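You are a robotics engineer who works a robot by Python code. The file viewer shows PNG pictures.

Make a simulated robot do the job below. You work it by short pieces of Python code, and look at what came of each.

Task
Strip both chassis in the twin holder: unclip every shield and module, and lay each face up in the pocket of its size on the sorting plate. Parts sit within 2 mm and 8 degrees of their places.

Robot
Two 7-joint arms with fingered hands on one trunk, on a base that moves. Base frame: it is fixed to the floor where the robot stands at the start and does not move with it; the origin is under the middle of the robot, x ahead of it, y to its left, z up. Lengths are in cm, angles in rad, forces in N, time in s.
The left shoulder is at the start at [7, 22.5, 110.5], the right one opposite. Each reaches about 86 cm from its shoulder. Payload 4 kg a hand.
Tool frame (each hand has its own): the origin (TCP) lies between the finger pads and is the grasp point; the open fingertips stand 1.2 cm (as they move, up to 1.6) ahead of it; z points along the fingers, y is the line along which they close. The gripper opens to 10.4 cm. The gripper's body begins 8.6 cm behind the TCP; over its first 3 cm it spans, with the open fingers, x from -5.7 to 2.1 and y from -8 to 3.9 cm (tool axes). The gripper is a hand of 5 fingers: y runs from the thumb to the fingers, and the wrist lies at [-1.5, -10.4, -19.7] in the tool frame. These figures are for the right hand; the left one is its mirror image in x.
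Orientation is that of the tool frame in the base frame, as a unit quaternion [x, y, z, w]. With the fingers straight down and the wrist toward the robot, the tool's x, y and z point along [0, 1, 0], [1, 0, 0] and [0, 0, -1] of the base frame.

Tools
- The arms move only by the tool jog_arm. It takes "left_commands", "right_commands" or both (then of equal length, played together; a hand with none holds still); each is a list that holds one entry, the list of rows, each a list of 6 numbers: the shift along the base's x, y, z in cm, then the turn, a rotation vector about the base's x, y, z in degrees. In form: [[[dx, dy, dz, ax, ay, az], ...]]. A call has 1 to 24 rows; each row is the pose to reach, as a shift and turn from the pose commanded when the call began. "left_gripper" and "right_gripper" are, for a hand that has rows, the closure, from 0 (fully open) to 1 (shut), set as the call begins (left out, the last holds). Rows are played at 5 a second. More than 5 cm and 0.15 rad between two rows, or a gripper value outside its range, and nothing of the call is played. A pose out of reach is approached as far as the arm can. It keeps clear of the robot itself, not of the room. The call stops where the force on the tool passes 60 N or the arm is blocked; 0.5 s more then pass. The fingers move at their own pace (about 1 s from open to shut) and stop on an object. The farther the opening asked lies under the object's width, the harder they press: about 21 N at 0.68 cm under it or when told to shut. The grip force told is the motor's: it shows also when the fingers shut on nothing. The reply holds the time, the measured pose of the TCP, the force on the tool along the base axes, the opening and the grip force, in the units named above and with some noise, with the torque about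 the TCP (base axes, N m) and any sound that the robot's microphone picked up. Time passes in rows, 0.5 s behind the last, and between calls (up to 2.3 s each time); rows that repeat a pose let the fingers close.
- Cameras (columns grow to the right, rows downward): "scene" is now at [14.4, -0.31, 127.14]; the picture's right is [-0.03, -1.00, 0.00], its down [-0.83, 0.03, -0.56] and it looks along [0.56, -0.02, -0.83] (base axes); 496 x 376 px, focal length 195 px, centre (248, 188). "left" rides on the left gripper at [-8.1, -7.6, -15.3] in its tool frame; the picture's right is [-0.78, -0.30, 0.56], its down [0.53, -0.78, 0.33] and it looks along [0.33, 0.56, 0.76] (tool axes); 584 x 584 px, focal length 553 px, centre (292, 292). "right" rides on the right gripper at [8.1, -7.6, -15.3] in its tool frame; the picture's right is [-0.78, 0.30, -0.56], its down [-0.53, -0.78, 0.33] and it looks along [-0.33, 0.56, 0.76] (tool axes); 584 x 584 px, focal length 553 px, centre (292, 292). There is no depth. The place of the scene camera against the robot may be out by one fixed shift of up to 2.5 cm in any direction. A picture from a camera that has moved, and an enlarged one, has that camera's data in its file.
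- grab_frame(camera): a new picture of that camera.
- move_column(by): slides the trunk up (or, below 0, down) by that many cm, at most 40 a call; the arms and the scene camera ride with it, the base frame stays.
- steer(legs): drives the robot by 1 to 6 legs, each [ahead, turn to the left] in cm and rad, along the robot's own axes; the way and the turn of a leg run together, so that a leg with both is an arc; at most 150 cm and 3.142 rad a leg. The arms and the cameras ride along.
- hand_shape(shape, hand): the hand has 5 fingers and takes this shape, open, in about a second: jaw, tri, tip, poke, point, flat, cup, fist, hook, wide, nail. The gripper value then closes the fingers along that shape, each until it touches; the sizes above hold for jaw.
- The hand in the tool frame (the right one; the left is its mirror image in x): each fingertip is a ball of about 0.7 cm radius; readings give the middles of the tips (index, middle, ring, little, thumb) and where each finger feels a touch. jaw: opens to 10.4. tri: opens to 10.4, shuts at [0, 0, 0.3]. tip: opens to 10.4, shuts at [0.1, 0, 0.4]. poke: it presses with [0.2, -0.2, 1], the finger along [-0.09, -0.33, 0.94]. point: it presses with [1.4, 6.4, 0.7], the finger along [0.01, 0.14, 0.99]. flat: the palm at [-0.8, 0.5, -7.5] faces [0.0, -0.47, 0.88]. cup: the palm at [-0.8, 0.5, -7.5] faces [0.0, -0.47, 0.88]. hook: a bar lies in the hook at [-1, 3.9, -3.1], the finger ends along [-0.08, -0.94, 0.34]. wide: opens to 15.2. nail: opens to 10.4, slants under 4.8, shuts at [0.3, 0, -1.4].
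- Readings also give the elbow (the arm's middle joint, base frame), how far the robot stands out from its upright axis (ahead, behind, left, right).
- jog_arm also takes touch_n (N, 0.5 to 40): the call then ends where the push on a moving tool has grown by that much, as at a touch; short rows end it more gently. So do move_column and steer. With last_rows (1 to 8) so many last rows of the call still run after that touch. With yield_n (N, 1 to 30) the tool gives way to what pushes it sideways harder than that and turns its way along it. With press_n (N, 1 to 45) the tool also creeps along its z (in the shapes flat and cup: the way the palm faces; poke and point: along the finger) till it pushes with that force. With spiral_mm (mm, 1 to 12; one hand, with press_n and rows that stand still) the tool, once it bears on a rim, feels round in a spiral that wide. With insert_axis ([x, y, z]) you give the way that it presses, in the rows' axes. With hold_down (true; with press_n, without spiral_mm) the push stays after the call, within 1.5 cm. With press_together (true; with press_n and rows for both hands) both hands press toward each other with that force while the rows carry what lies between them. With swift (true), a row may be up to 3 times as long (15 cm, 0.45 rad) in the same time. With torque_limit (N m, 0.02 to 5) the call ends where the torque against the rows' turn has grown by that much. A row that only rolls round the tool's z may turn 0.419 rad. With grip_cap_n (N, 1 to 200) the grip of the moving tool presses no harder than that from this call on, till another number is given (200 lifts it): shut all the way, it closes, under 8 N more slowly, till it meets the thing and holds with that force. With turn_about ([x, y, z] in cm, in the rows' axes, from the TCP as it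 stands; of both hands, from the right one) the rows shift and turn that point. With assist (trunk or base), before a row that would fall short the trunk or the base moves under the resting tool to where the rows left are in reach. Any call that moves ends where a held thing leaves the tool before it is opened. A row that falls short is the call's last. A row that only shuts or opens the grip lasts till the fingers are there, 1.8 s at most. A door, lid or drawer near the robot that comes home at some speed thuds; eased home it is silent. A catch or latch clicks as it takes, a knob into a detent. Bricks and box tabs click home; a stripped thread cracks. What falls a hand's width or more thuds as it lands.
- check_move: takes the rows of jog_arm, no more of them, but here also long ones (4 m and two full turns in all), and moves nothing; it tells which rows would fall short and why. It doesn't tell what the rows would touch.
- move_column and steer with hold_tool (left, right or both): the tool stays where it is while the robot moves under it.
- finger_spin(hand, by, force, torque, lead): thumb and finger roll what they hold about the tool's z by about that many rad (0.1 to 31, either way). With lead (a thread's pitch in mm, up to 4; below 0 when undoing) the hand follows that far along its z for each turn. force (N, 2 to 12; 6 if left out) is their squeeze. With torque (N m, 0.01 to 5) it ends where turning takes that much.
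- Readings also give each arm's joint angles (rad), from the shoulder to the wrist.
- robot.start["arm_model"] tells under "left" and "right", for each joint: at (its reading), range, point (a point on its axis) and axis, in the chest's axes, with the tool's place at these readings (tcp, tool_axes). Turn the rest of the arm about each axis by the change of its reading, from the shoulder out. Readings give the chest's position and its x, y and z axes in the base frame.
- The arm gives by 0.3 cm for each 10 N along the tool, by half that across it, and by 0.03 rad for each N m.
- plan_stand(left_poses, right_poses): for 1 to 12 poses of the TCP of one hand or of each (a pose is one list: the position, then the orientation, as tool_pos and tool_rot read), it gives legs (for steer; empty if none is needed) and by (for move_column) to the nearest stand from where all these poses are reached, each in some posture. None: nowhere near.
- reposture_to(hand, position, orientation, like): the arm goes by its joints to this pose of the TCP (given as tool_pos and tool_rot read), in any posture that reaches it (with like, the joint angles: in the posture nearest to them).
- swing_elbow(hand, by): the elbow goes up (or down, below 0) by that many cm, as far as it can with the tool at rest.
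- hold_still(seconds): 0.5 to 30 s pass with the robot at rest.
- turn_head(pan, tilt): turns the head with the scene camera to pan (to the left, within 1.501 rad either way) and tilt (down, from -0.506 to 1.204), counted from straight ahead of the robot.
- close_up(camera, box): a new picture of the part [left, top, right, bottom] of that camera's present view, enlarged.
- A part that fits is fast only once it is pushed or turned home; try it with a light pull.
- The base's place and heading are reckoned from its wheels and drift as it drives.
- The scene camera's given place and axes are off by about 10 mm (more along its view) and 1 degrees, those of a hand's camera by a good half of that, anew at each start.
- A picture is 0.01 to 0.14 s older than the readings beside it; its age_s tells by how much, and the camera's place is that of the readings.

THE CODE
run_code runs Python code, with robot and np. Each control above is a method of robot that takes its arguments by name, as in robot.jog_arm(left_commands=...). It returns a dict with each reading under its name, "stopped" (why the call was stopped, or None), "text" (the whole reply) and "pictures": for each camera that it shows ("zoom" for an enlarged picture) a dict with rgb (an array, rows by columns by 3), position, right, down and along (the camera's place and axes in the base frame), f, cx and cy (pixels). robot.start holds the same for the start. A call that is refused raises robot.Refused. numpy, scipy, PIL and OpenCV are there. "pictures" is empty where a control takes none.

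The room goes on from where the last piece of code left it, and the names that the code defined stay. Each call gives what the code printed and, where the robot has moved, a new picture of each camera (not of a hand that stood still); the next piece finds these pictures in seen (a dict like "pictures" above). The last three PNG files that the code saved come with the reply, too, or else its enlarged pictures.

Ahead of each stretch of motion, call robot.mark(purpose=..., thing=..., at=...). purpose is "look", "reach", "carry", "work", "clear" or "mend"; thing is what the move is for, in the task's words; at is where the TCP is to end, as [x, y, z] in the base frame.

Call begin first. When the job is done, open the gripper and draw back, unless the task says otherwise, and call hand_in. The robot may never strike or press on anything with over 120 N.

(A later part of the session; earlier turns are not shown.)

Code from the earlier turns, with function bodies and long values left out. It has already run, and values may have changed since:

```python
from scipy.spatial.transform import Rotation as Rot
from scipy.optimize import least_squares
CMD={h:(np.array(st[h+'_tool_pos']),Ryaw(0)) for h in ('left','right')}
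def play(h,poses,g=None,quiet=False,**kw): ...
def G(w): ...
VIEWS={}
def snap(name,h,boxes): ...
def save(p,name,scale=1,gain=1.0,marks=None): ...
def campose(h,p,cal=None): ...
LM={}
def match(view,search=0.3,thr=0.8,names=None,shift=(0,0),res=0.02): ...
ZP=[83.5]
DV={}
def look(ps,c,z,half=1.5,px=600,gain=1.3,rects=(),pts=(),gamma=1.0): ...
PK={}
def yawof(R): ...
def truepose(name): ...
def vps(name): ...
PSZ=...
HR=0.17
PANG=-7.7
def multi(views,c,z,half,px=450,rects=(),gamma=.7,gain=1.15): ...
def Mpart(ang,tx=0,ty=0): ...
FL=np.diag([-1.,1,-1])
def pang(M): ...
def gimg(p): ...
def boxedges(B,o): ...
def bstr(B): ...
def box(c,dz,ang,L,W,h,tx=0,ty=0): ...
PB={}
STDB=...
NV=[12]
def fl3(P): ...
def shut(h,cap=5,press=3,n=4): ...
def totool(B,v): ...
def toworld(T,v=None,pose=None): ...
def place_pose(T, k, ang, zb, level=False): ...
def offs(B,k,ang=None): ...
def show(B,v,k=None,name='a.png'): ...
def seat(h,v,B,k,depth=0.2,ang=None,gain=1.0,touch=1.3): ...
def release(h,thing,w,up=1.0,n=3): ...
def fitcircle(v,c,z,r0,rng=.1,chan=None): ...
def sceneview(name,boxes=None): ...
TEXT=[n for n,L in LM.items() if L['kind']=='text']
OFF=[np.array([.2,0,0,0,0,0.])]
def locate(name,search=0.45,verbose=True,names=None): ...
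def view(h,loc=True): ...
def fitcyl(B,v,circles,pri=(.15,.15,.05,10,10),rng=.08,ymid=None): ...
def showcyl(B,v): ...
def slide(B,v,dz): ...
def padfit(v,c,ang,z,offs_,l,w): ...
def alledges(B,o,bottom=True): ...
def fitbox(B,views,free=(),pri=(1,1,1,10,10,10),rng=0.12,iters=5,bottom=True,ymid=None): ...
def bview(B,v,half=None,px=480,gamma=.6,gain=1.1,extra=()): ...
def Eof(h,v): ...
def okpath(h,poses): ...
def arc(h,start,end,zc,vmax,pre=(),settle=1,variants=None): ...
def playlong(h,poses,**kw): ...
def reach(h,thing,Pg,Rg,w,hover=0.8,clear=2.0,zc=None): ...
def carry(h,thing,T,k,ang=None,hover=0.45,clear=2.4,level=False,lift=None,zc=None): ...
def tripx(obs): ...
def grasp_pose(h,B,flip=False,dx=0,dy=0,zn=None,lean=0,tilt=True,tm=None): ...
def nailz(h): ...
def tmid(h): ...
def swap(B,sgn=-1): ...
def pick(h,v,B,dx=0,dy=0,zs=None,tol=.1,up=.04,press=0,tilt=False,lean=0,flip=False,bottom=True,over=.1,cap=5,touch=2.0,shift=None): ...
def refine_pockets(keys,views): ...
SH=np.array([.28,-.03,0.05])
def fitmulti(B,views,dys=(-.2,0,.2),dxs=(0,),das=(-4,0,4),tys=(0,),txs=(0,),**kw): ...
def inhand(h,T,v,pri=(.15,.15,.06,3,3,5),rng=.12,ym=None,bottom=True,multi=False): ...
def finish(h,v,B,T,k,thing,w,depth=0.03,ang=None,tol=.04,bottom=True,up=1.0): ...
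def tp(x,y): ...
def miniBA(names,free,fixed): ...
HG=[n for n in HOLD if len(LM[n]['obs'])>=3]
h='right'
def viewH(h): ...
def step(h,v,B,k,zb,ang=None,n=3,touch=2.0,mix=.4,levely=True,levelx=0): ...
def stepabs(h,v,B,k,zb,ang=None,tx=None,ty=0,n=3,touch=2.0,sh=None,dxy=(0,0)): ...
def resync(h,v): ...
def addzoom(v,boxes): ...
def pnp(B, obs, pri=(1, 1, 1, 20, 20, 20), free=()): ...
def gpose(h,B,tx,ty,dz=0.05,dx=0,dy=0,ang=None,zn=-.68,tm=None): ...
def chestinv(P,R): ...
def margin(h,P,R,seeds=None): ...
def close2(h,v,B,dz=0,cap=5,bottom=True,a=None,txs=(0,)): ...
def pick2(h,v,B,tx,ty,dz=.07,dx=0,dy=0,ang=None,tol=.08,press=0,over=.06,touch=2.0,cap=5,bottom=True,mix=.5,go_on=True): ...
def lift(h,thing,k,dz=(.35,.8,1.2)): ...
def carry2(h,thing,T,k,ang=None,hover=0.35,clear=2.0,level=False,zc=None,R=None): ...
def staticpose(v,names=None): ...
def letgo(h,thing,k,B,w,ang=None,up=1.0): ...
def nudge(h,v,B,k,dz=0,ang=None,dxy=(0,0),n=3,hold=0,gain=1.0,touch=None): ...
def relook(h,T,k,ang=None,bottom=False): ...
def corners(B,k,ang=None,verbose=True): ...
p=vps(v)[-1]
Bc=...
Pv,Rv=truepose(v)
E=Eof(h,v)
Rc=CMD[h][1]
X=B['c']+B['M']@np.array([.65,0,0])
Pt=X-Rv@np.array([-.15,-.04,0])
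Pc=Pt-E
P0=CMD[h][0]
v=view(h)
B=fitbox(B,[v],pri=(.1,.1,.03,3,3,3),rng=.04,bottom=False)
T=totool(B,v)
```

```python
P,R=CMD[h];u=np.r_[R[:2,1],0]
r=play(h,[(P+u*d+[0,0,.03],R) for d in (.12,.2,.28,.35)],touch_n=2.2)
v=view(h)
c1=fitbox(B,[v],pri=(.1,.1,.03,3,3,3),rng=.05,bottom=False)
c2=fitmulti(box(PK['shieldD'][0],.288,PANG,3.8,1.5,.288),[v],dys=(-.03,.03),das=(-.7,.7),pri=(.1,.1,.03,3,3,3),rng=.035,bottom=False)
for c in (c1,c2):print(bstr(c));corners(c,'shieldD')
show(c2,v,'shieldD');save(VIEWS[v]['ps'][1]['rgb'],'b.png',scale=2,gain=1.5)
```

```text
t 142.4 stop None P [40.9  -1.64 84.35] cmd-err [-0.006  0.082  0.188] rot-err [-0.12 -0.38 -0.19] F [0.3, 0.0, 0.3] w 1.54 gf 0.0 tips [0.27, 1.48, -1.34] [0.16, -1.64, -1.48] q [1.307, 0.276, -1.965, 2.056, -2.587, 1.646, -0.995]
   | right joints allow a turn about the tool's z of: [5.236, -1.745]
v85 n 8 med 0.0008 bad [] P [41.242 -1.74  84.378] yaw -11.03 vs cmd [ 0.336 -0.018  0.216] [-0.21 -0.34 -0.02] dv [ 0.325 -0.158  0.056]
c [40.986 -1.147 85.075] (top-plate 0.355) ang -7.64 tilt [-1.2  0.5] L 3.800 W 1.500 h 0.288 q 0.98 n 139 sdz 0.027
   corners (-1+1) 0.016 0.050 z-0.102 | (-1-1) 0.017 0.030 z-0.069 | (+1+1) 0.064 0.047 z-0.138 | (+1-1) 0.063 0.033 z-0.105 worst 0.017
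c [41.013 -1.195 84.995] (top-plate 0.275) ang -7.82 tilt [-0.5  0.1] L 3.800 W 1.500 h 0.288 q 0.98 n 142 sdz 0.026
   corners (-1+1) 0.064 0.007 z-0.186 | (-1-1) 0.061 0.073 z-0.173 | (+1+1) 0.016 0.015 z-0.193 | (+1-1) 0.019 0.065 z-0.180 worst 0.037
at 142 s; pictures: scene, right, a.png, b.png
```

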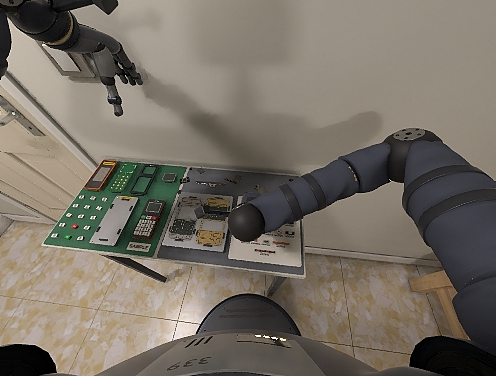

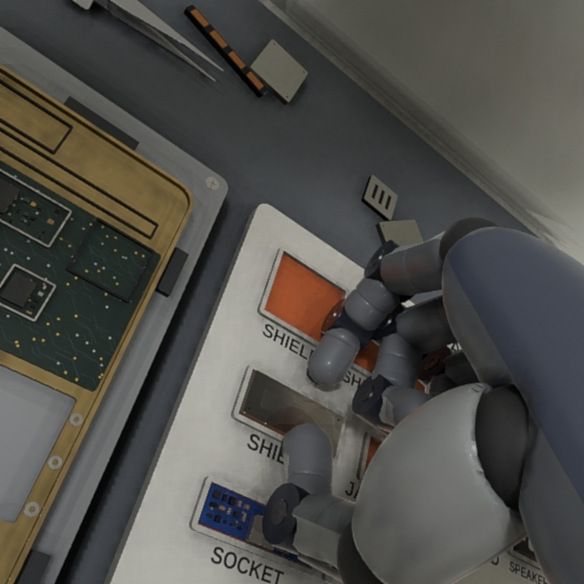

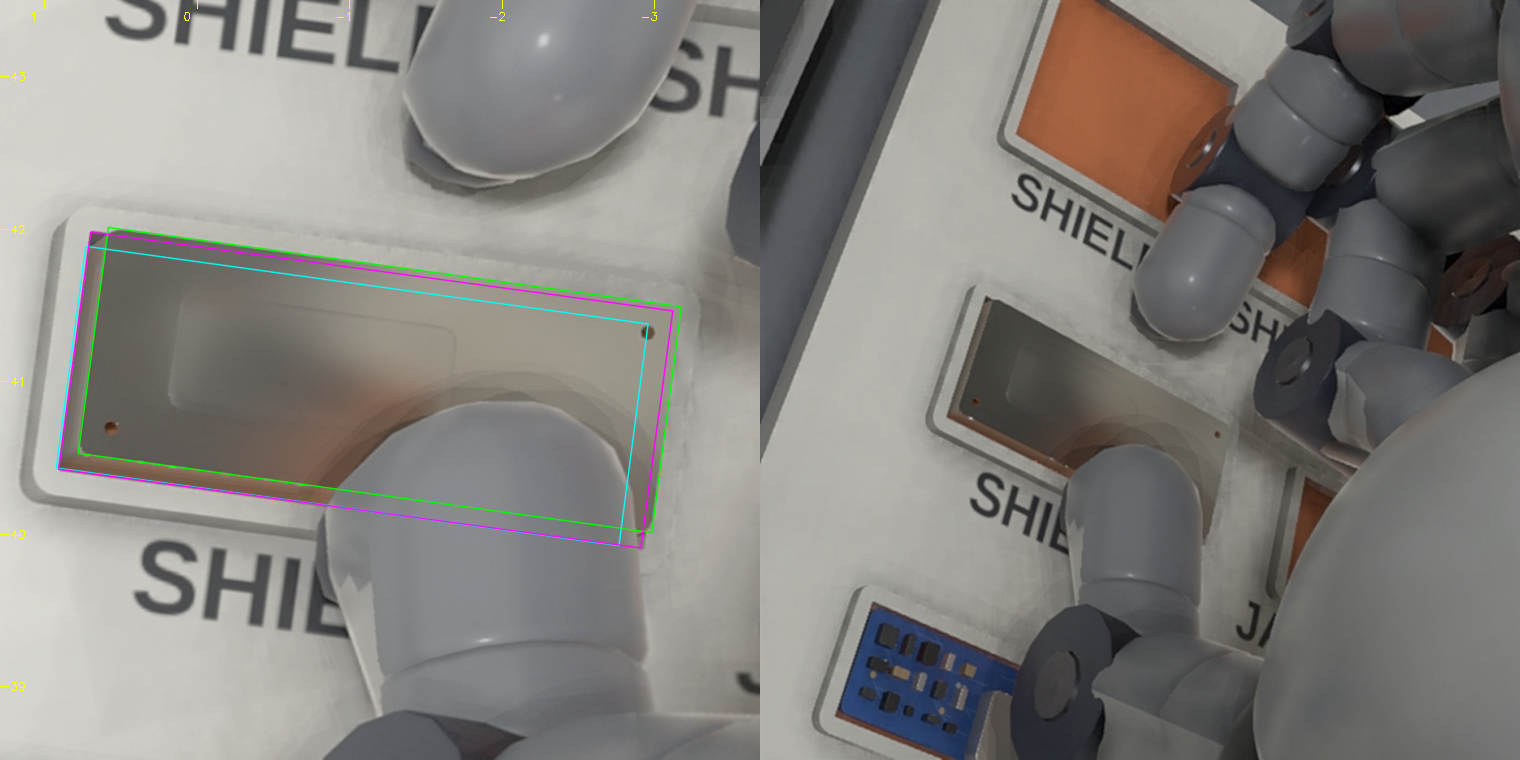

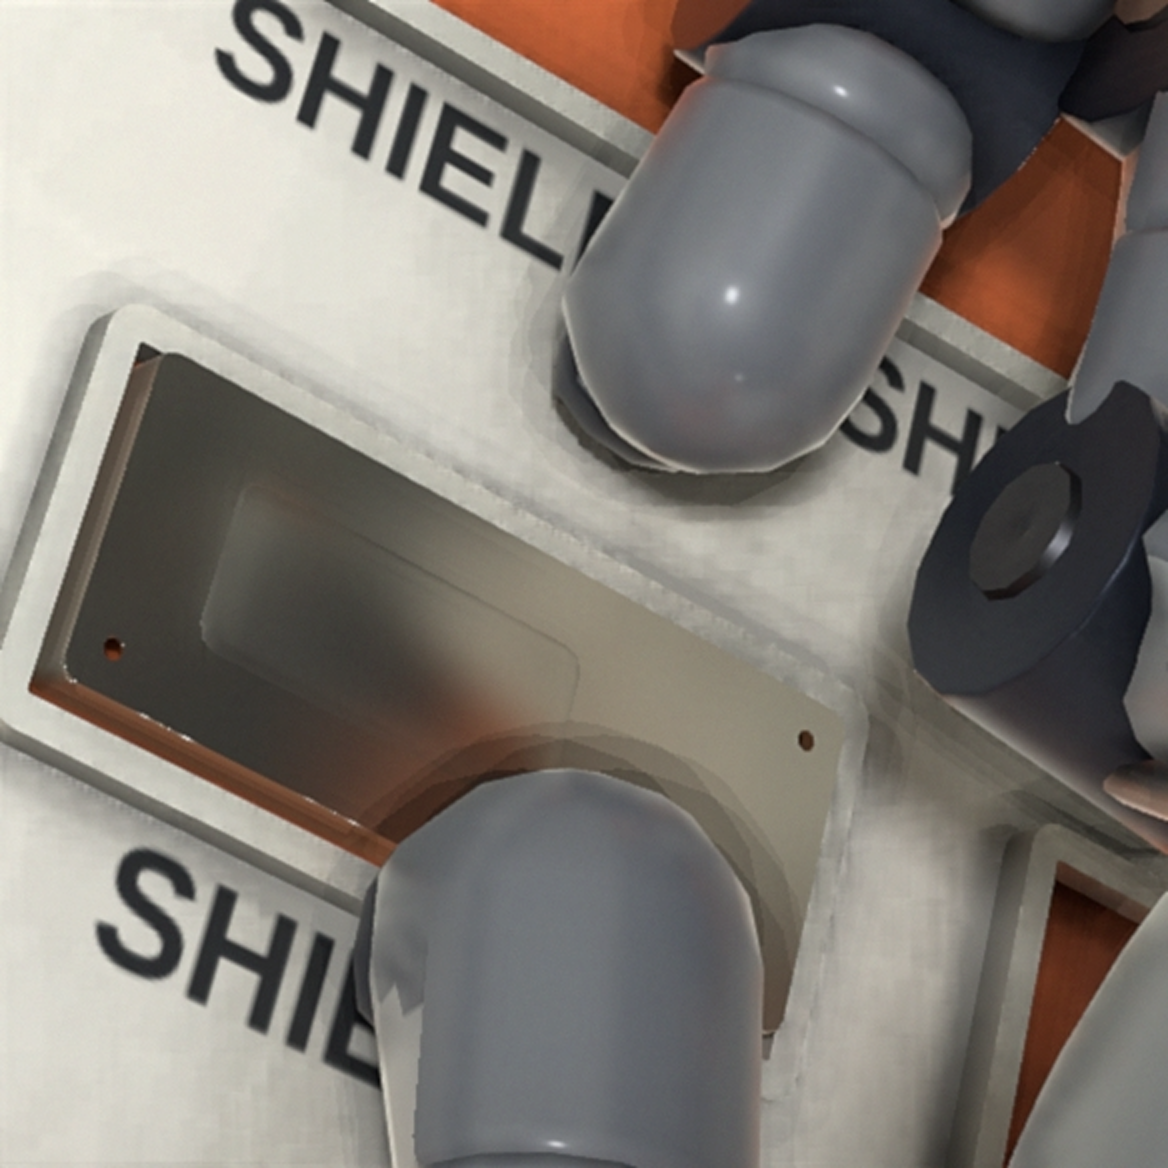

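```python
addzoom(v,[[175,0,315,140],[345,160,445,260]])
ZM=84.25
vs=['v69','v70','v74','v85']
save(np.vstack([multi(vs,np.array([51,-5.3]),ZM+.28,3.2,450),multi(vs,np.array([55.5,3]),ZM+.28,4,450)]),'a.png')
```

```text
at 142 s; pictures: a.png
```

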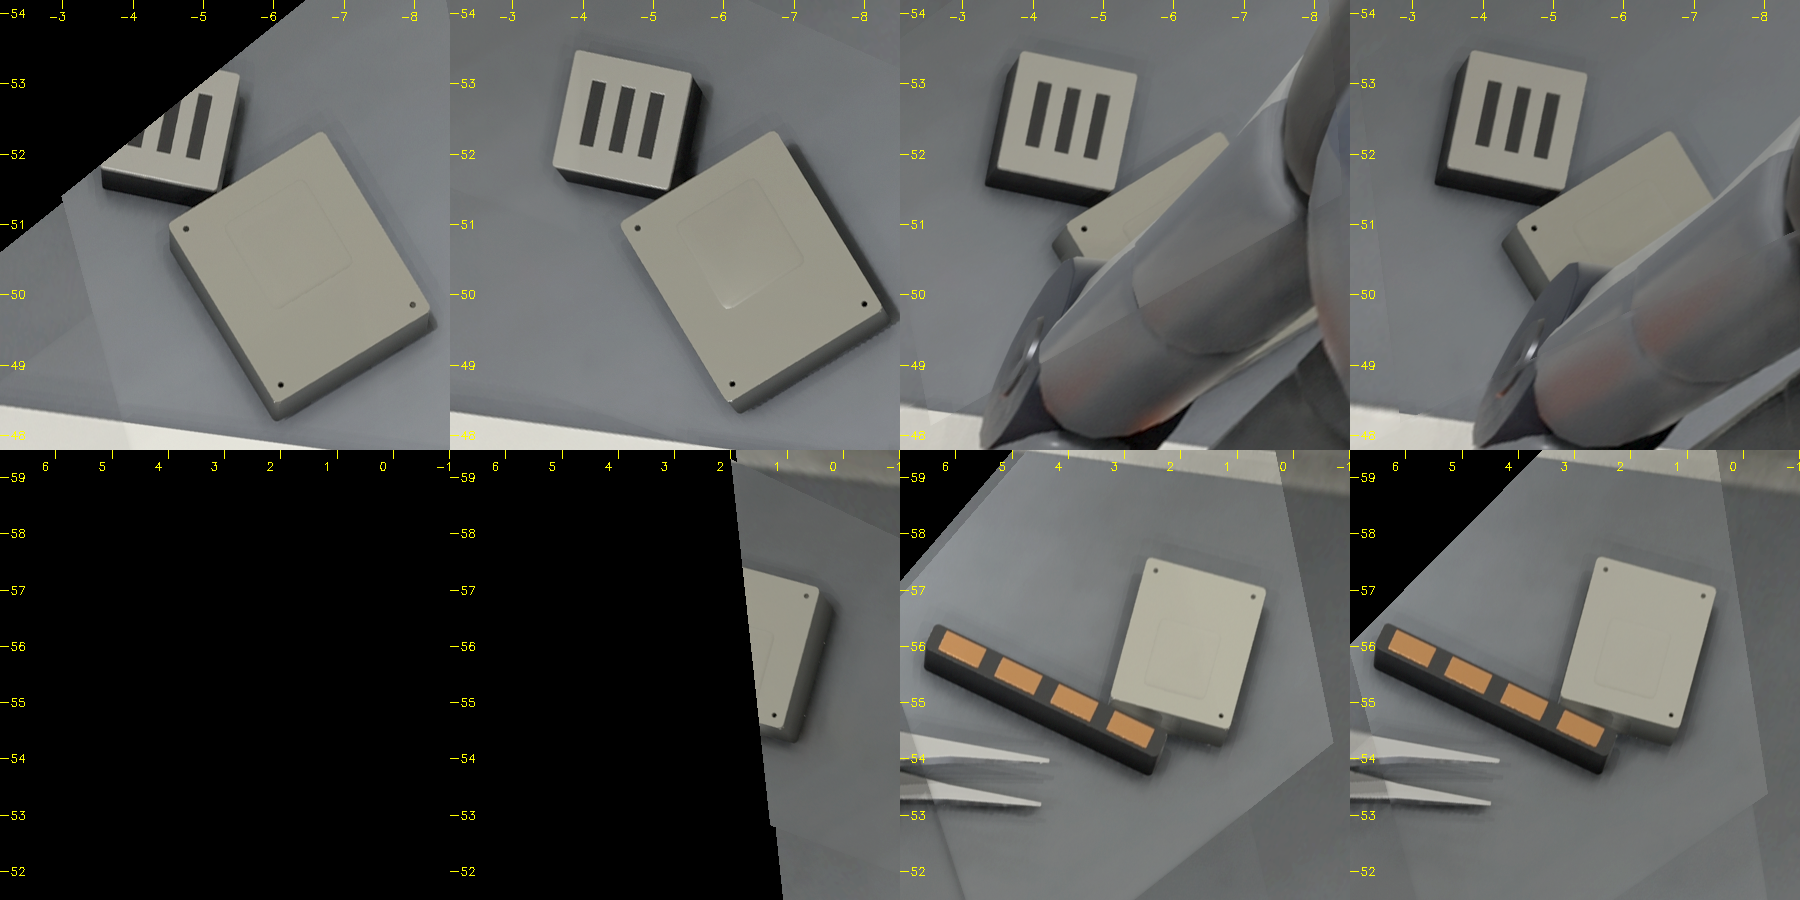

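```python
def fit2(B,vs,free='LWh',n=2,pri=(.3,.3,.1,1,1,5),rng=.12):
    for i in range(n):B=fitbox(B,vs,free=free,pri=pri,rng=rng if i==0 else .05)
    print(bstr(B));return B
dz=ZM+.28-ZP[0]
PB['shieldA']=fit2(box((50.33,-6.38),dz,-58.5,3.0,2.6,.28),['v69','v70','v71','v72'])
PB['sim']=fit2(box((52.47,-4.5),dz,-11,1.7,1.7,.28),['v69','v70','v74','v85'])
PB['shieldB']=fit2(box((56.05,1.87),dz,75,2.6,2.2,.28),['v70','v74','v85'])
PB['aerialS']=fit2(box((55.25,4.35),dz+.05,-25,4.6,.5,.35),['v74','v85'])
save(np.vstack([np.hstack([bview(PB[k],vv,px=450) for k,vv in (('shieldA','v69'),('shieldA','v70'),('sim','v70'),('sim','v85'))]),np.hstack([bview(PB[k],vv,px=450) for k,vv in (('shieldB','v70'),('shieldB','v85'),('aerialS','v74'),('aerialS','v85'))])]),'a.png')
```

```text
c [50.445 -6.363 84.494] (top-plate -0.226) ang -58.72 tilt [-0.2 -0.1] L 3.015 W 2.610 h 0.279 q 0.91 n 966 sdz 0.003
c [52.534 -4.519 84.481] (top-plate -0.239) ang -11.60 tilt [0.3 0. ] L 1.705 W 1.705 h 0.245 q 0.98 n 611 sdz 0.002
c [56.114  1.858 84.498] (top-plate -0.222) ang 74.87 tilt [0.3 0.2] L 2.619 W 2.209 h 0.253 q 0.96 n 495 sdz 0.003
c [55.546  4.315 84.291] (top-plate -0.429) ang -24.77 tilt [-0.   0.6] L 4.661 W 0.380 h 0.355 q 0.94 n 465 sdz 0.072
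at 142 s; pictures: a.png
```

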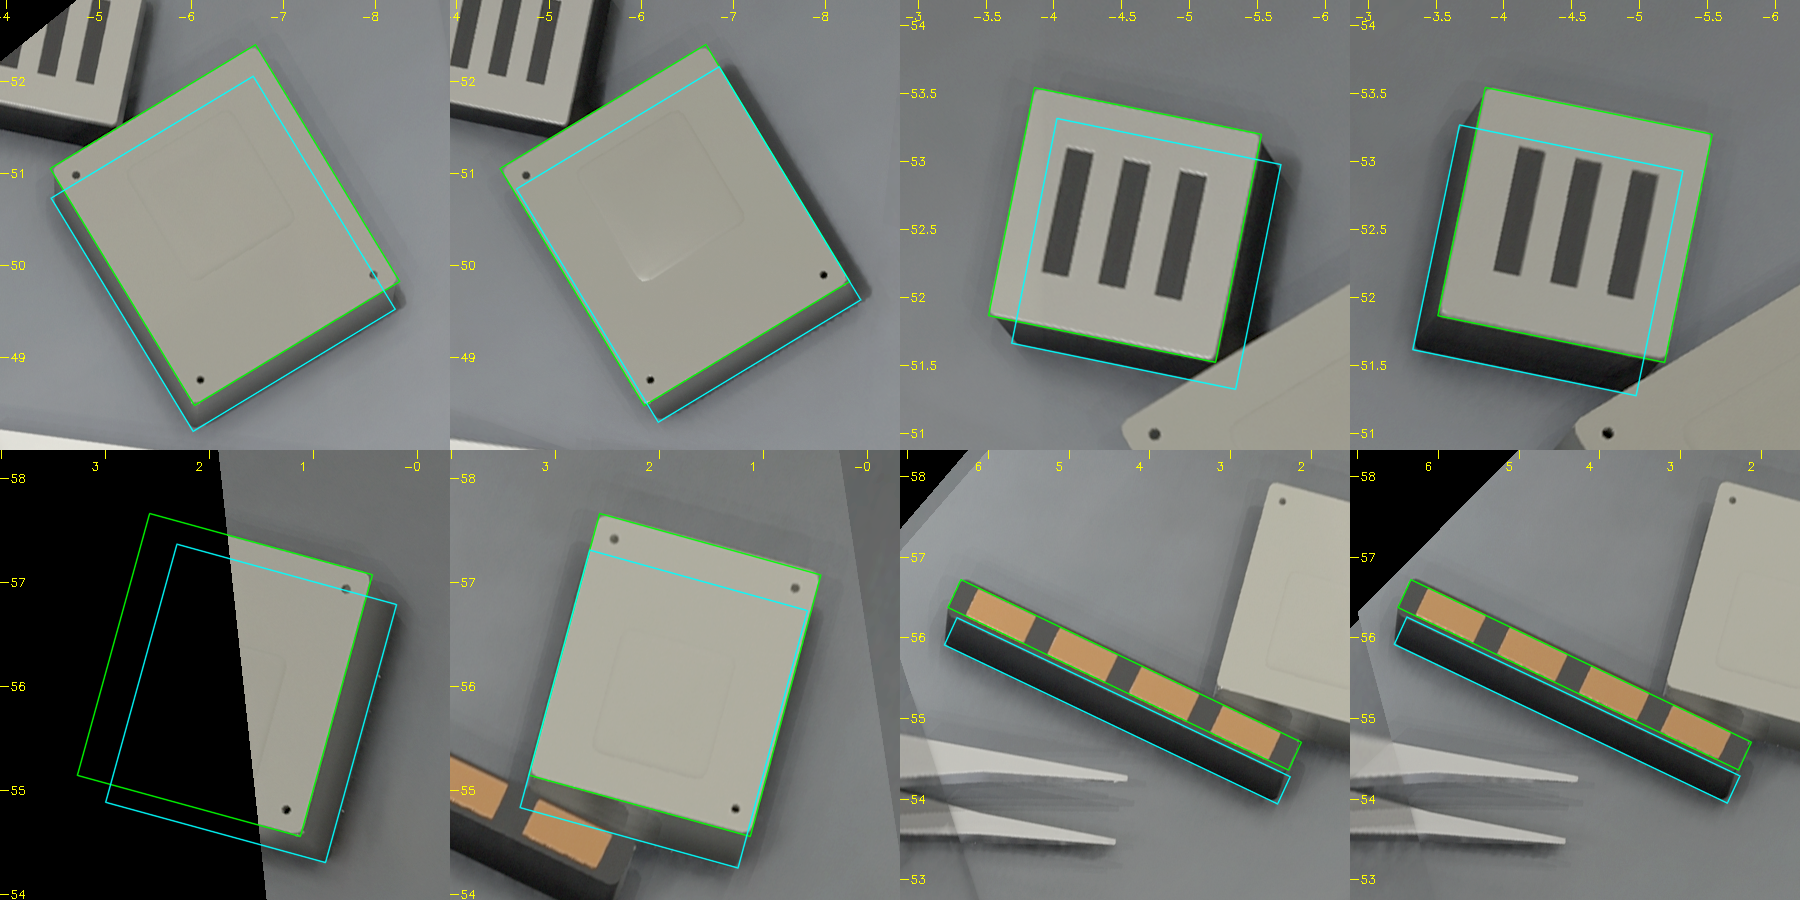

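```python
for k in ('shieldA','sim','shieldB'):
    PB[k]['L'],PB[k]['W']=PSZ[k];PB[k]['M']=Mpart(pang(PB[k]['M']))
B=dict(PB['shieldA']);Pg,Rg=gpose(h,B,1,0,dz=.08,tm=[.1,-.08])
print(margin(h,Pg-SH,Rg))
def reach2(h,thing,Pg,Rg,w,hover=0.8,clear=2.0,zc=None,pre=None,g=True):
    robot.mark(purpose='reach',thing=thing,at=fl3(Pg))
    P0,R0_=CMD[h];pre=[] if pre is None else [(P0+[0,0,z],R0_) for z in pre];st=pre[-1] if pre else CMD[h]
    H=Pg+[0,0,hover];dist=np.linalg.norm((H-P0)[:2])
    poses=arc(h,st,(H,Rg),zc or max(st[0][2],Pg[2]+clear),3.5 if dist>8 else 2.2,pre=pre)
    return playlong(h,poses,**({'g':G(w)} if g else {}))
r=reach2(h,'big shield',Pg-SH,Rg,2.9,hover=1.0,clear=2.4,pre=(.5,1.1))
v=view(h);B=fitbox(B,[v],pri=(.2,.2,.02,1,1,4),rng=.12);print(bstr(B))
print(tmid(h),nailz(h))
ps=VIEWS[v]['ps'];save(np.hstack([ps[2]['rgb'],bview(B,v,px=584)]),'a.png',gain=1.2)
```

```text
(np.float64(0.42), array([ 1.52,  0.1 , -2.12,  1.59, -2.  ,  1.59, -0.5 ]))
t 145.5 stop None P [50.12 -6.46 84.78] cmd-err [-0.008  0.003  0.214] rot-err [-0.11  0.13 -0.07] F [0.2, 0.6, 0.2] w 2.88 gf 0.0 tips [0.19, 2.18, -1.41] [0.19, -2.19, -1.55] q [1.333, 0.199, -1.848, 1.609, -2.211, 1.81, -0.62]
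   | right joints allow a turn about the tool's z of: [4.189, -2.094]
v86 no landmarks; P [50.434 -6.565 84.872] vs cmd [ 0.307 -0.101  0.306]
c [50.462 -6.332 84.514] (top-plate -0.206) ang -58.75 tilt [ 0.6 -0.6] L 3.000 W 2.600 h 0.279 q 0.91 n 217 sdz 0.017
[ 0.19  -0.005] -0.71
at 145 s; pictures: scene, right, a.png
```

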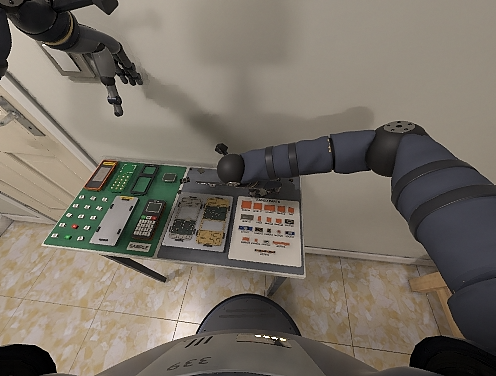

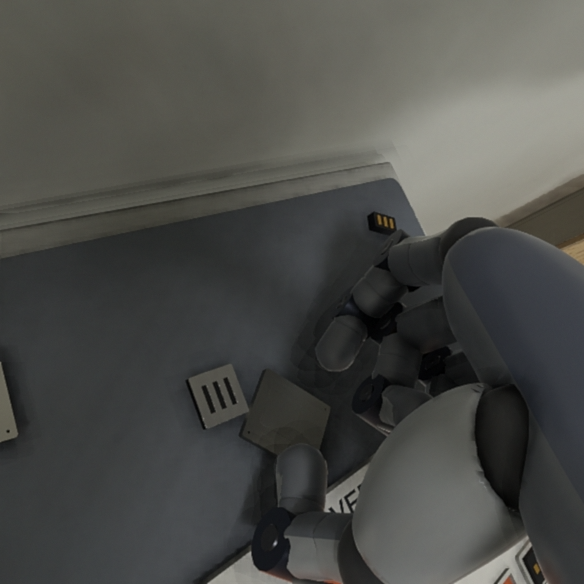

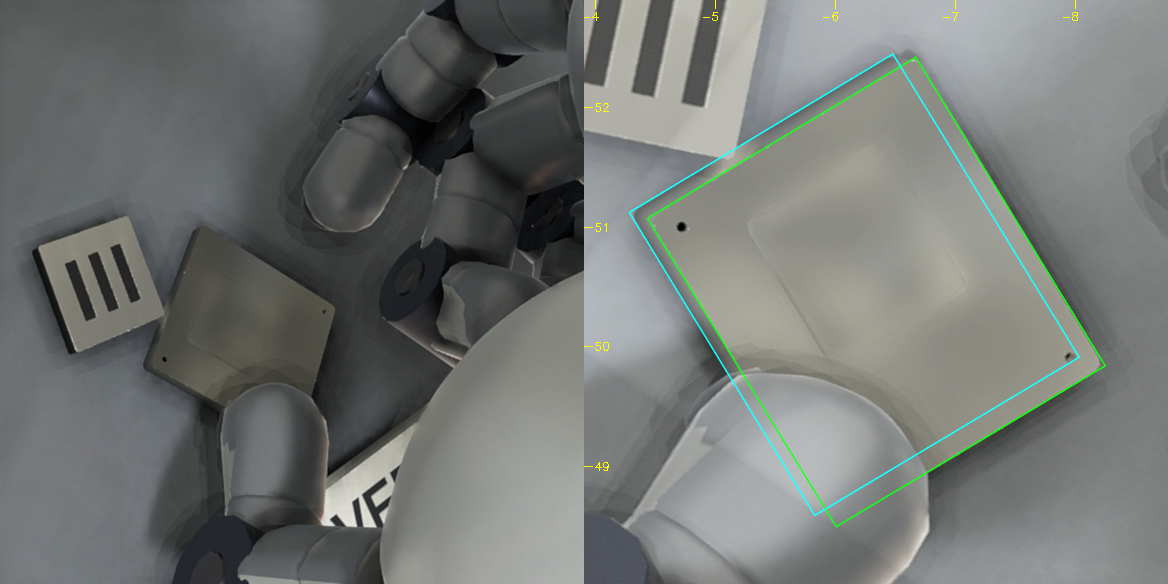

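```python
def locparts(v,Bs,verbose=True):
    h=VIEWS[v]['h']
    for it in range(3):
        Hs=np.diag(1/np.array([.15,.15,.12])**2);g=Hs@(DV[v][:3]-OFF[0][:3]);out=[]
        for b in Bs:
            f=fitbox(b,[v],pri=(1,1,1,.05,.05,.4),rng=.15 if it==0 else .05)
            o=vps(v)[0]['position'];u=(b['c']-o)/np.linalg.norm(b['c']-o)
            W=(np.eye(3)-np.outer(u,u))/.01**2+np.outer(u,u)/max(.04,f['sd'][2]*1.5)**2
            if f['q']>.7:Hs=Hs+W;g=g+W@(f['c']-b['c'])
            out.append((round(f['q'],2),(f['c']-b['c']).round(3)))
        DV[v][:3]-=np.linalg.solve(Hs,g)
    P,R=truepose(v)
    if verbose:print(v,'P',P,'vs cmd',P-CMD[h][0],'dv',DV[v][:3],out)
    return P,R
CMD[h]=(CMD[h][0]+[0,0,.12],CMD[h][1])
locparts(v,[PB['shieldA'],PB['sim']])
addzoom(v,[[345,185,420,260]])
save(np.hstack([bview(PB['shieldA'],v,px=584),bview(PB['sim'],v,px=584),multi(['v69',v],np.array([55,-16.5]),ZM+.45,1.5,584)[:,:584],look(vps(v),np.array([55,-16.5]),ZM+.45,1.5,584,gamma=.7)]),'a.png')
```

```text
v86 P [50.396 -6.66  84.746] vs cmd [ 0.269 -0.197  0.06 ] dv [ 0.231 -0.228 -0.125] [(0.94, array([-0.005, -0.006, -0.014])), (1.0, array([0.005, 0.013, 0.029]))]
at 145 s; pictures: none, as the robot has not moved
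```

```python
save(np.hstack([look(vps('v69'),np.array([55,-16.5]),ZM+.45,1.5,584,gamma=.7),look(vps(v),np.array([55,-16.5]),ZM+.45,1.5,584,gamma=.7)]),'b.png')
LOC=[None]
def view(h,loc=True):
    NV[0]+=1;n='v%d'%NV[0];snap(n,h,STDB[h])
    if not loc: DV[n]=OFF[0].copy()
    elif LOC[0] is not None: LOC[0](n)
    else: locate(n)
    return n
def locP(Bs):
    def f(n): DV[n]=OFF[0].copy();locparts(n,Bs)
    return f
LOC[0]=locP([PB['shieldA'],PB['sim']])
B=dict(PB['shieldA'])
v,B,T=pick2(h,v,B,1,0,dz=.09,mix=.7,go_on=False,over=.04)
```

```text
t 147.5 stop stopped in row 6 (right hand): the force on the tool changed by as much as was asked; the commanded pose now lies on the row's line, as far along as the tool got P [50.19 -6.26 83.58] cmd-err [0.17  0.07  0.117] rot-err [0.   0.16 0.04] F [1.1, 0.3, 0.7] w 2.84 gf 0.0 tips [0.19, 2.18, -1.41] [0.19, -2.19, -1.55] q [1.316, 0.187, -1.859, 1.585, -2.224, 1.791, -0.616]
   | right_touch: [-, -, -, -, [-0.11, -3.96, -1.08]]
   | right joints allow a turn about the tool's z of: [4.189, -2.094]
   | stopped in row 6 (right hand): the force on the tool changed by as much as was asked; the commanded pose now lies on the row's line, as far along as the tool got
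v87 P [50.368 -6.374 83.663] vs cmd [ 0.348 -0.044 -0.006] dv [ 0.131 -0.234 -0.006] [(0.92, array([ 0.013, -0.025, -0.052])), (1.0, array([ 0.016, -0.   , -0.016]))]
vs goal [0.076 0.103 0.103]
before shut c [50.447 -6.364 84.493] (top-plate -0.227) ang -58.65 tilt [-0.1  0.1] L 3.000 W 2.600 h 0.279 q 0.92 n 221 sdz 0.020 moved 0.00
NOT shut
at 147 s; pictures: scene, right, b.png, a.png
```

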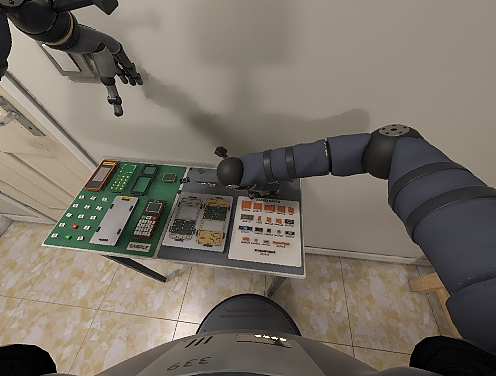

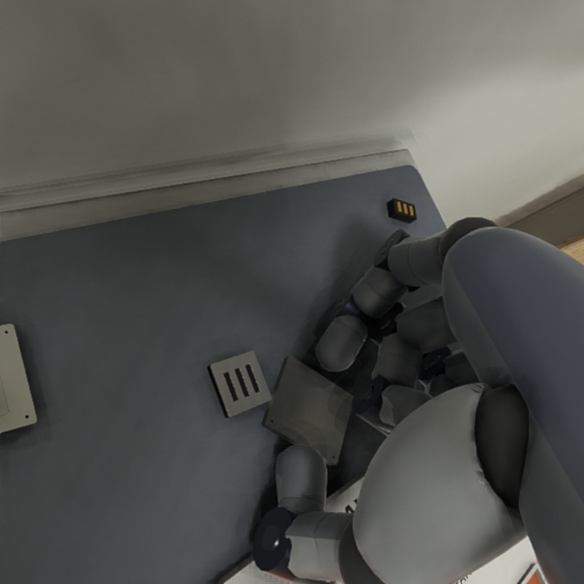

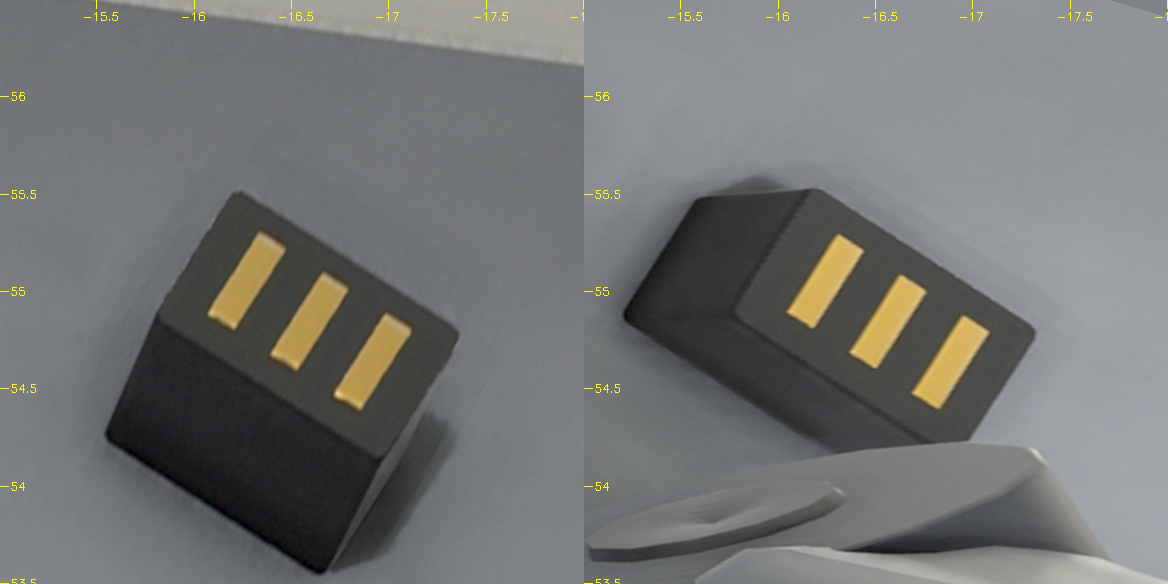

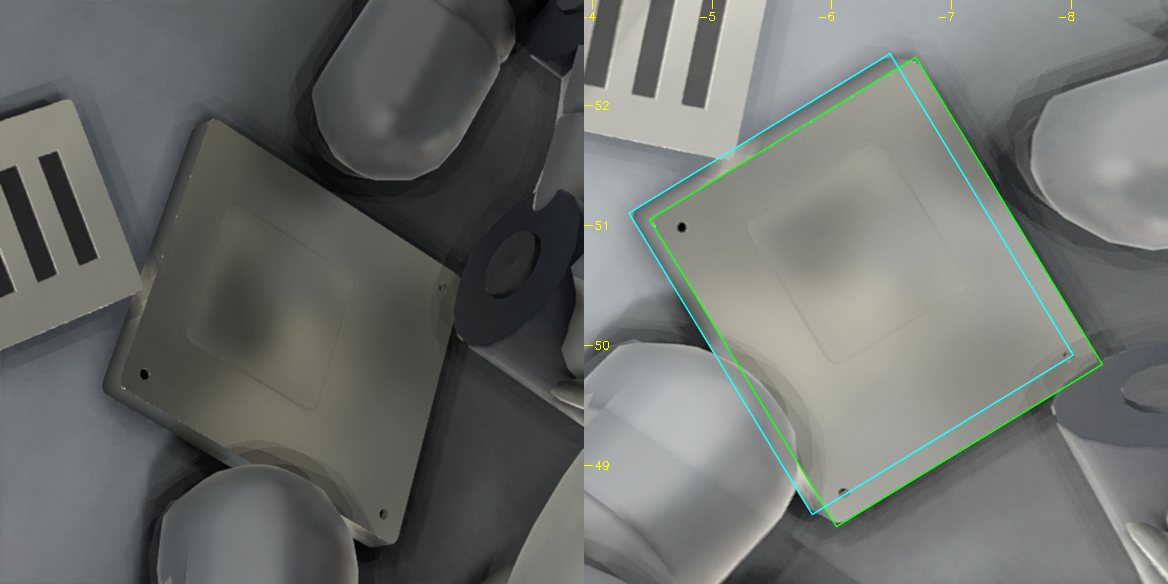

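```python
LOC[0]=locP([PB['sim']])
P,R=CMD[h];Rn=Mpart(pang(B['M']),-.6,0)@FL
play(h,[(P+[-.03,-.03,-.02],Rn),(P+[-.04,-.05,-.06],Rn),(P+[-.04,-.05,-.06],Rn),(P+[-.04,-.05,-.06],Rn)],g=1.0,grip_cap_n=5)
v=view(h);B=fitmulti(B,[v],pri=(.3,.3,.02,3,3,5),dys=(-.15,0,.15));print(bstr(B));T=totool(B,v);print(T['c'])
save(np.hstack([VIEWS[v]['ps'][1]['rgb'],bview(B,v,px=584)]),'a.png',gain=1.3)
```

```text
t 148.7 stop None P [49.98 -6.53 83.57] cmd-err [-0.    -0.15  -0.039] rot-err [-0.29 -0.25 -0.14] F [-0.5, 0.7, 0.2] w 2.07 gf 5.6 tips [0.24, 1.7, -1.41] [0.32, -1.87, -1.5] q [1.314, 0.202, -1.854, 1.593, -2.22, 1.775, -0.621]
   | left_mean force: [0.03, -0.39, 0.06]
   | right_mean force: [-0.22, 0.8, 2.36]
   | right_touch: [[-0.05, 1.16, -0.76], -, -, -, [-0.04, -1.44, -0.73]]
   | right joints allow a turn about the tool's z of: [4.538, -2.094]
v88 P [50.311 -6.532 83.545] vs cmd [ 0.331 -0.152 -0.064] dv [ 0.225 -0.133 -0.14 ] [(1.0, array([0.001, 0.007, 0.013]))]
c [50.393 -6.374 84.487] (top-plate -0.234) ang -59.07 tilt [-0.2  0.1] L 3.000 W 2.600 h 0.279 q 0.94 n 191 sdz 0.017
[ 0.151 -0.095 -0.942]
at 149 s; pictures: scene, right, a.png
```

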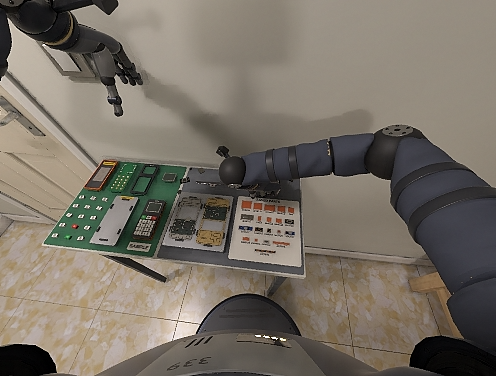

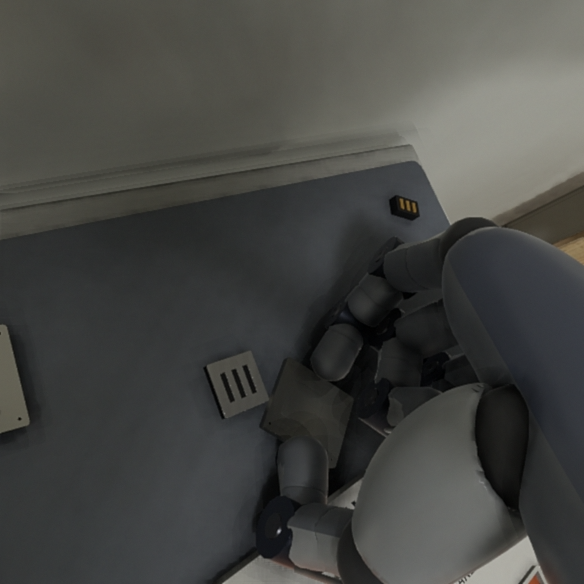

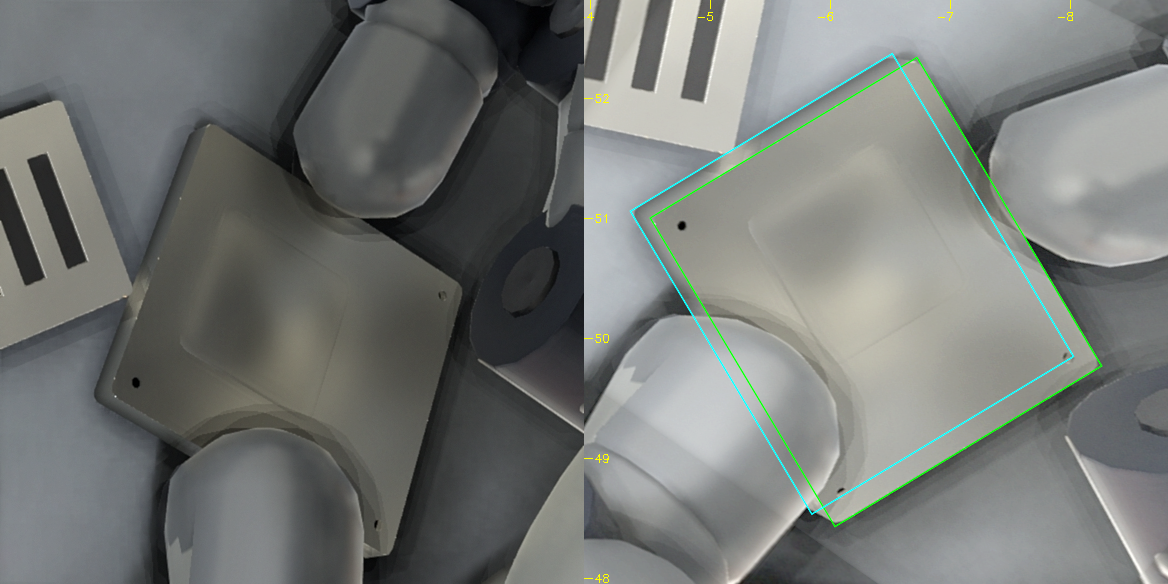

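```python
LOC[0]=None
def carry3(h,thing,T,k,ang=None,hover=0.4,clear=2.0,level=False,zc=None,R=None,pre=(.35,.9),side=(0,0)):
    ang=PANG if ang is None else ang
    if R is not None:T=dict(T,Rlean=R)
    Pt,Rt=place_pose(T,k,ang,ZP[0]+HR+hover,level);Pt=Pt-SH
    robot.mark(purpose='carry',thing=thing,at=fl3(Pt-[0,0,hover]))
    P0,R0_=CMD[h];pre=[(P0+np.r_[np.array(side)*z/pre[-1],z],R0_) for z in pre];dist=np.linalg.norm((Pt-P0)[:2])
    poses=arc(h,pre[-1],(Pt,Rt),zc or max(Pt[2]-hover+clear,pre[-1][0][2]+.5),3.2 if dist>8 else 2.2,pre=pre,settle=1)
    return playlong(h,poses)
r=carry3(h,'big shield',T,'shieldA',hover=.5)
v=view(h);B,T=inhand(h,T,v,multi=True);offs(B,'shieldA');show(B,v,'shieldA');print(truepose(v)[0]-staticpose(v)[0],staticpose(v)[2])
```

```text
t 151.5 stop None P [45.18 -1.15 84.58] cmd-err [ 0.014  0.038 -0.098] rot-err [-0.09 -0.08 -0.01] F [0.0, 0.4, 0.0] w 2.08 gf 4.4 tips [0.24, 1.7, -1.41] [0.32, -1.87, -1.5] q [1.442, 0.255, -2.044, 1.953, -2.506, 1.445, -1.045]
   | right_touch: [[-0.06, 1.2, -0.83], -, -, -, [-0.08, -1.45, -0.65]]
   | right joints allow a turn about the tool's z of: [5.411, -1.571]
v89 n 2 med 0.0006 bad [] P [45.463 -1.236 84.584] yaw -7.42 vs cmd [ 0.297 -0.048 -0.094] [-0.09 -0.12 -0.05] dv [ 0.271 -0.097 -0.004]
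held: c [45.406 -1.06  85.49 ] (top-plate 0.770) ang -7.98 tilt [-0.  -3.6] L 3.000 W 2.600 h 0.279 q 1.00 n 189 sdz 0.026
   in tool: top [ 0.166 -0.077 -0.907] bottom z -0.628 tips mid [ 0.28  -0.085 -1.455]
   off pocket [ 0.033 -0.023] turn -0.28 bottom over rim 0.321
[ 0.293 -0.104 -0.077] 7
at 151 s; pictures: scene, right, a.png
```

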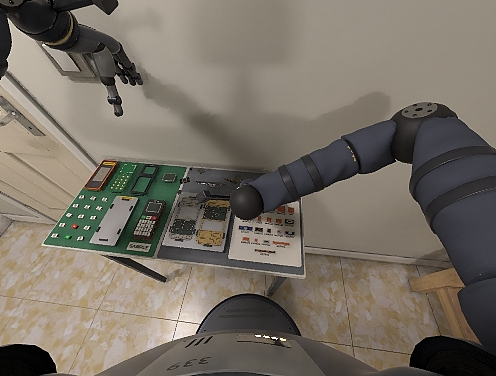

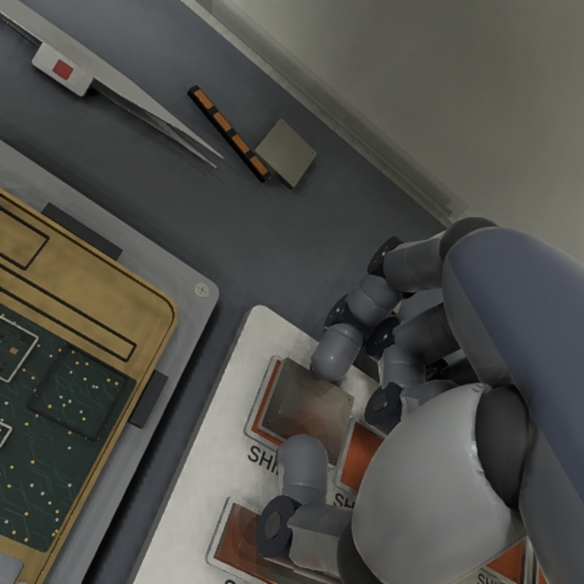

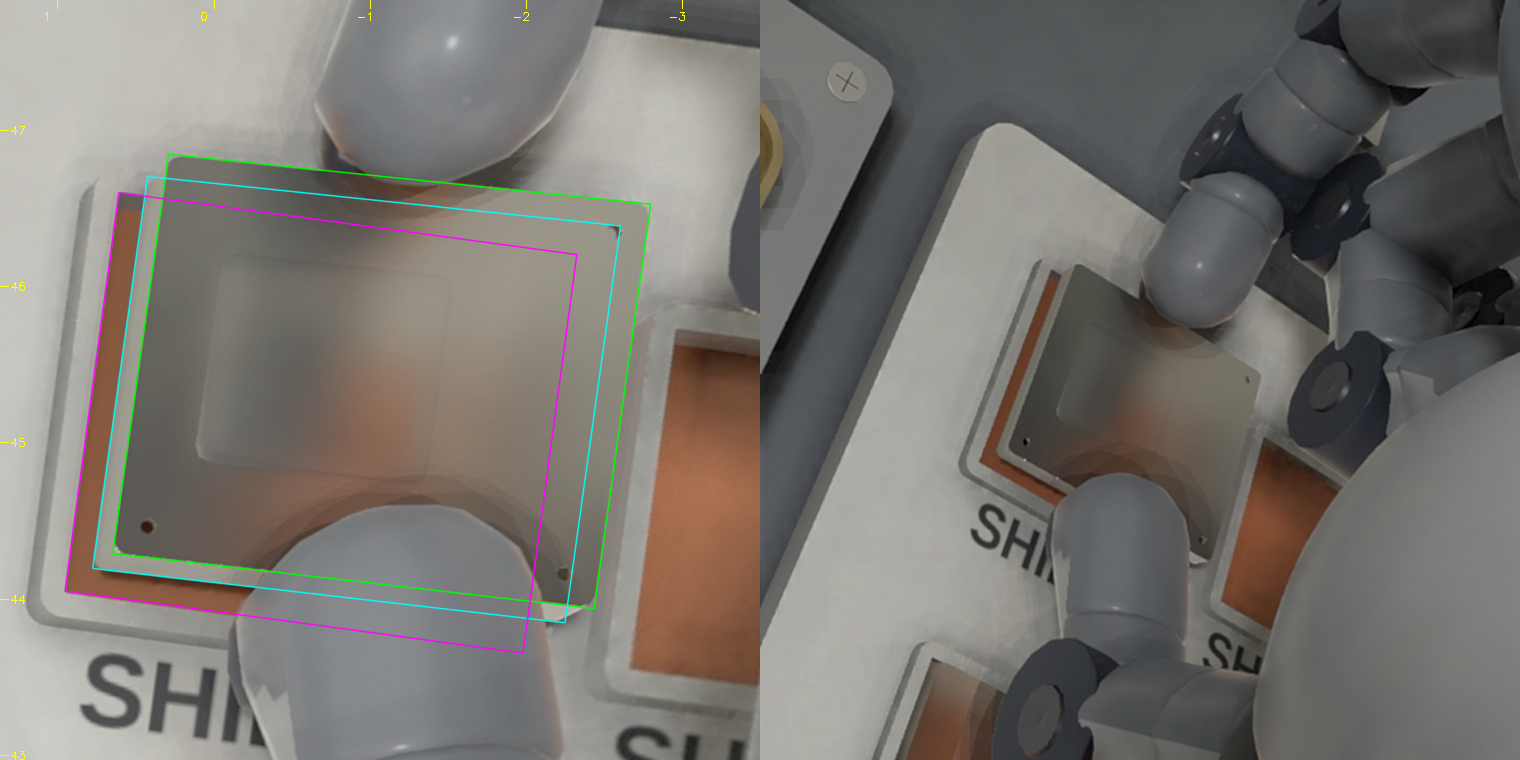

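```python
PO=np.array([0.265,-0.077,0.])
def locate2(name,verbose=True,spo=.025,upd=True):
    v=VIEWS[name];h=v['h'];o0,R0_=campose(h,v['ps'][0]);d0=OFF[0].copy();DV[name]=d0.copy();po=PO[:2].copy()
    for s_ in (.45,0.12):
        ns=list(match(name,s_,names=TEXT));nh=list(match(name,s_,names=HG,shift=PO[:2]));al=ns+nh
        if len(al)<2:
            DV[name]=d0;P,R=truepose(name);print(name,'no landmarks; P',P,'vs cmd',P-CMD[h][0]);return P,R
        X=np.array([LM[n]['X'] for n in al]);od=np.array([LM[n]['obs'][name] for n in al]);ish=np.array([n in nh for n in al])
        sg=np.where(ish,.012,.005)
        def res(x):
            D=(X+ish[:,None]*np.r_[x[6:],0]-o0-x[:3])@(Rot.from_rotvec(x[3:6]).as_matrix()@R0_);return D[:,:2]-od[:,:2]/od[:,2:]*D[:,2:]
        x0=np.r_[d0,PO[:2]];x=np.r_[DV[name],po];w=np.ones(len(al))
        for it in range(7):
            x=least_squares(lambda x:np.r_[(res(x)/sg[:,None]*w[:,None]).ravel(),(x-x0)/np.r_[.15,.15,.08,.002,.002,.004,spo,spo]],x).x
            w=1/np.sqrt(1+((res(x)/sg[:,None])**2).sum(1)/6)
        DV[name]=x[:6].copy();po=x[6:]
    e=np.linalg.norm(res(x),axis=1)
    for n,ee in zip(al,e):
        if ee>0.04: LM[n]['obs'].pop(name,None)
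    P,R=truepose(name);ng=int((e[:len(ns)]<.04).sum());nhg=int((e[len(ns):]<.04).sum())
    if upd and ng+nhg>=8: OFF[0][[0,1,5]]+=.2*(DV[name]-d0)[[0,1,5]]
    if upd and ng>=3 and nhg>=8: PO[:2]+=.4*(po-PO[:2])
    if verbose:print(name,'n',ng,nhg,'med %.4f'%np.median(e),'P',P,'yaw %.2f'%yawof(R),'vs cmd',P-CMD[h][0],np.degrees(Rot.from_matrix(R@CMD[h][1].T).as_rotvec()).round(2),'dv',DV[name][:3],'po',po)
    return P,R
LOC[0]=locate2
locate2(v)
B=fitbox(toworld(T,v),[v],pri=(.1,.1,.03,3,3,3),rng=.04);print(bstr(B));offs(B,'shieldA');corners(B,'shieldA');T=totool(B,v);show(B,v,'shieldA')
addzoom(v,[[180,70,330,220]])
```

```text
v89 n 2 8 med 0.0080 P [45.452 -1.21  84.629] yaw -7.38 vs cmd [ 0.286 -0.022 -0.048] [-0.08 -0.14 -0.01] dv [ 0.247 -0.08   0.041] po [ 0.269 -0.073]
c [45.397 -1.038 85.531] (top-plate 0.811) ang -7.93 tilt [ 0.  -3.6] L 3.000 W 2.600 h 0.279 q 1.00 n 189 sdz 0.020
   off pocket [ 0.024 -0.   ] turn -0.23 bottom over rim 0.362
   corners (-1+1) 0.045 0.011 z0.268 | (-1-1) 0.035 0.069 z0.266 | (+1+1) 0.041 0.023 z0.457 | (+1-1) 0.051 0.057 z0.456 worst 0.011
at 151 s; pictures: a.png
```

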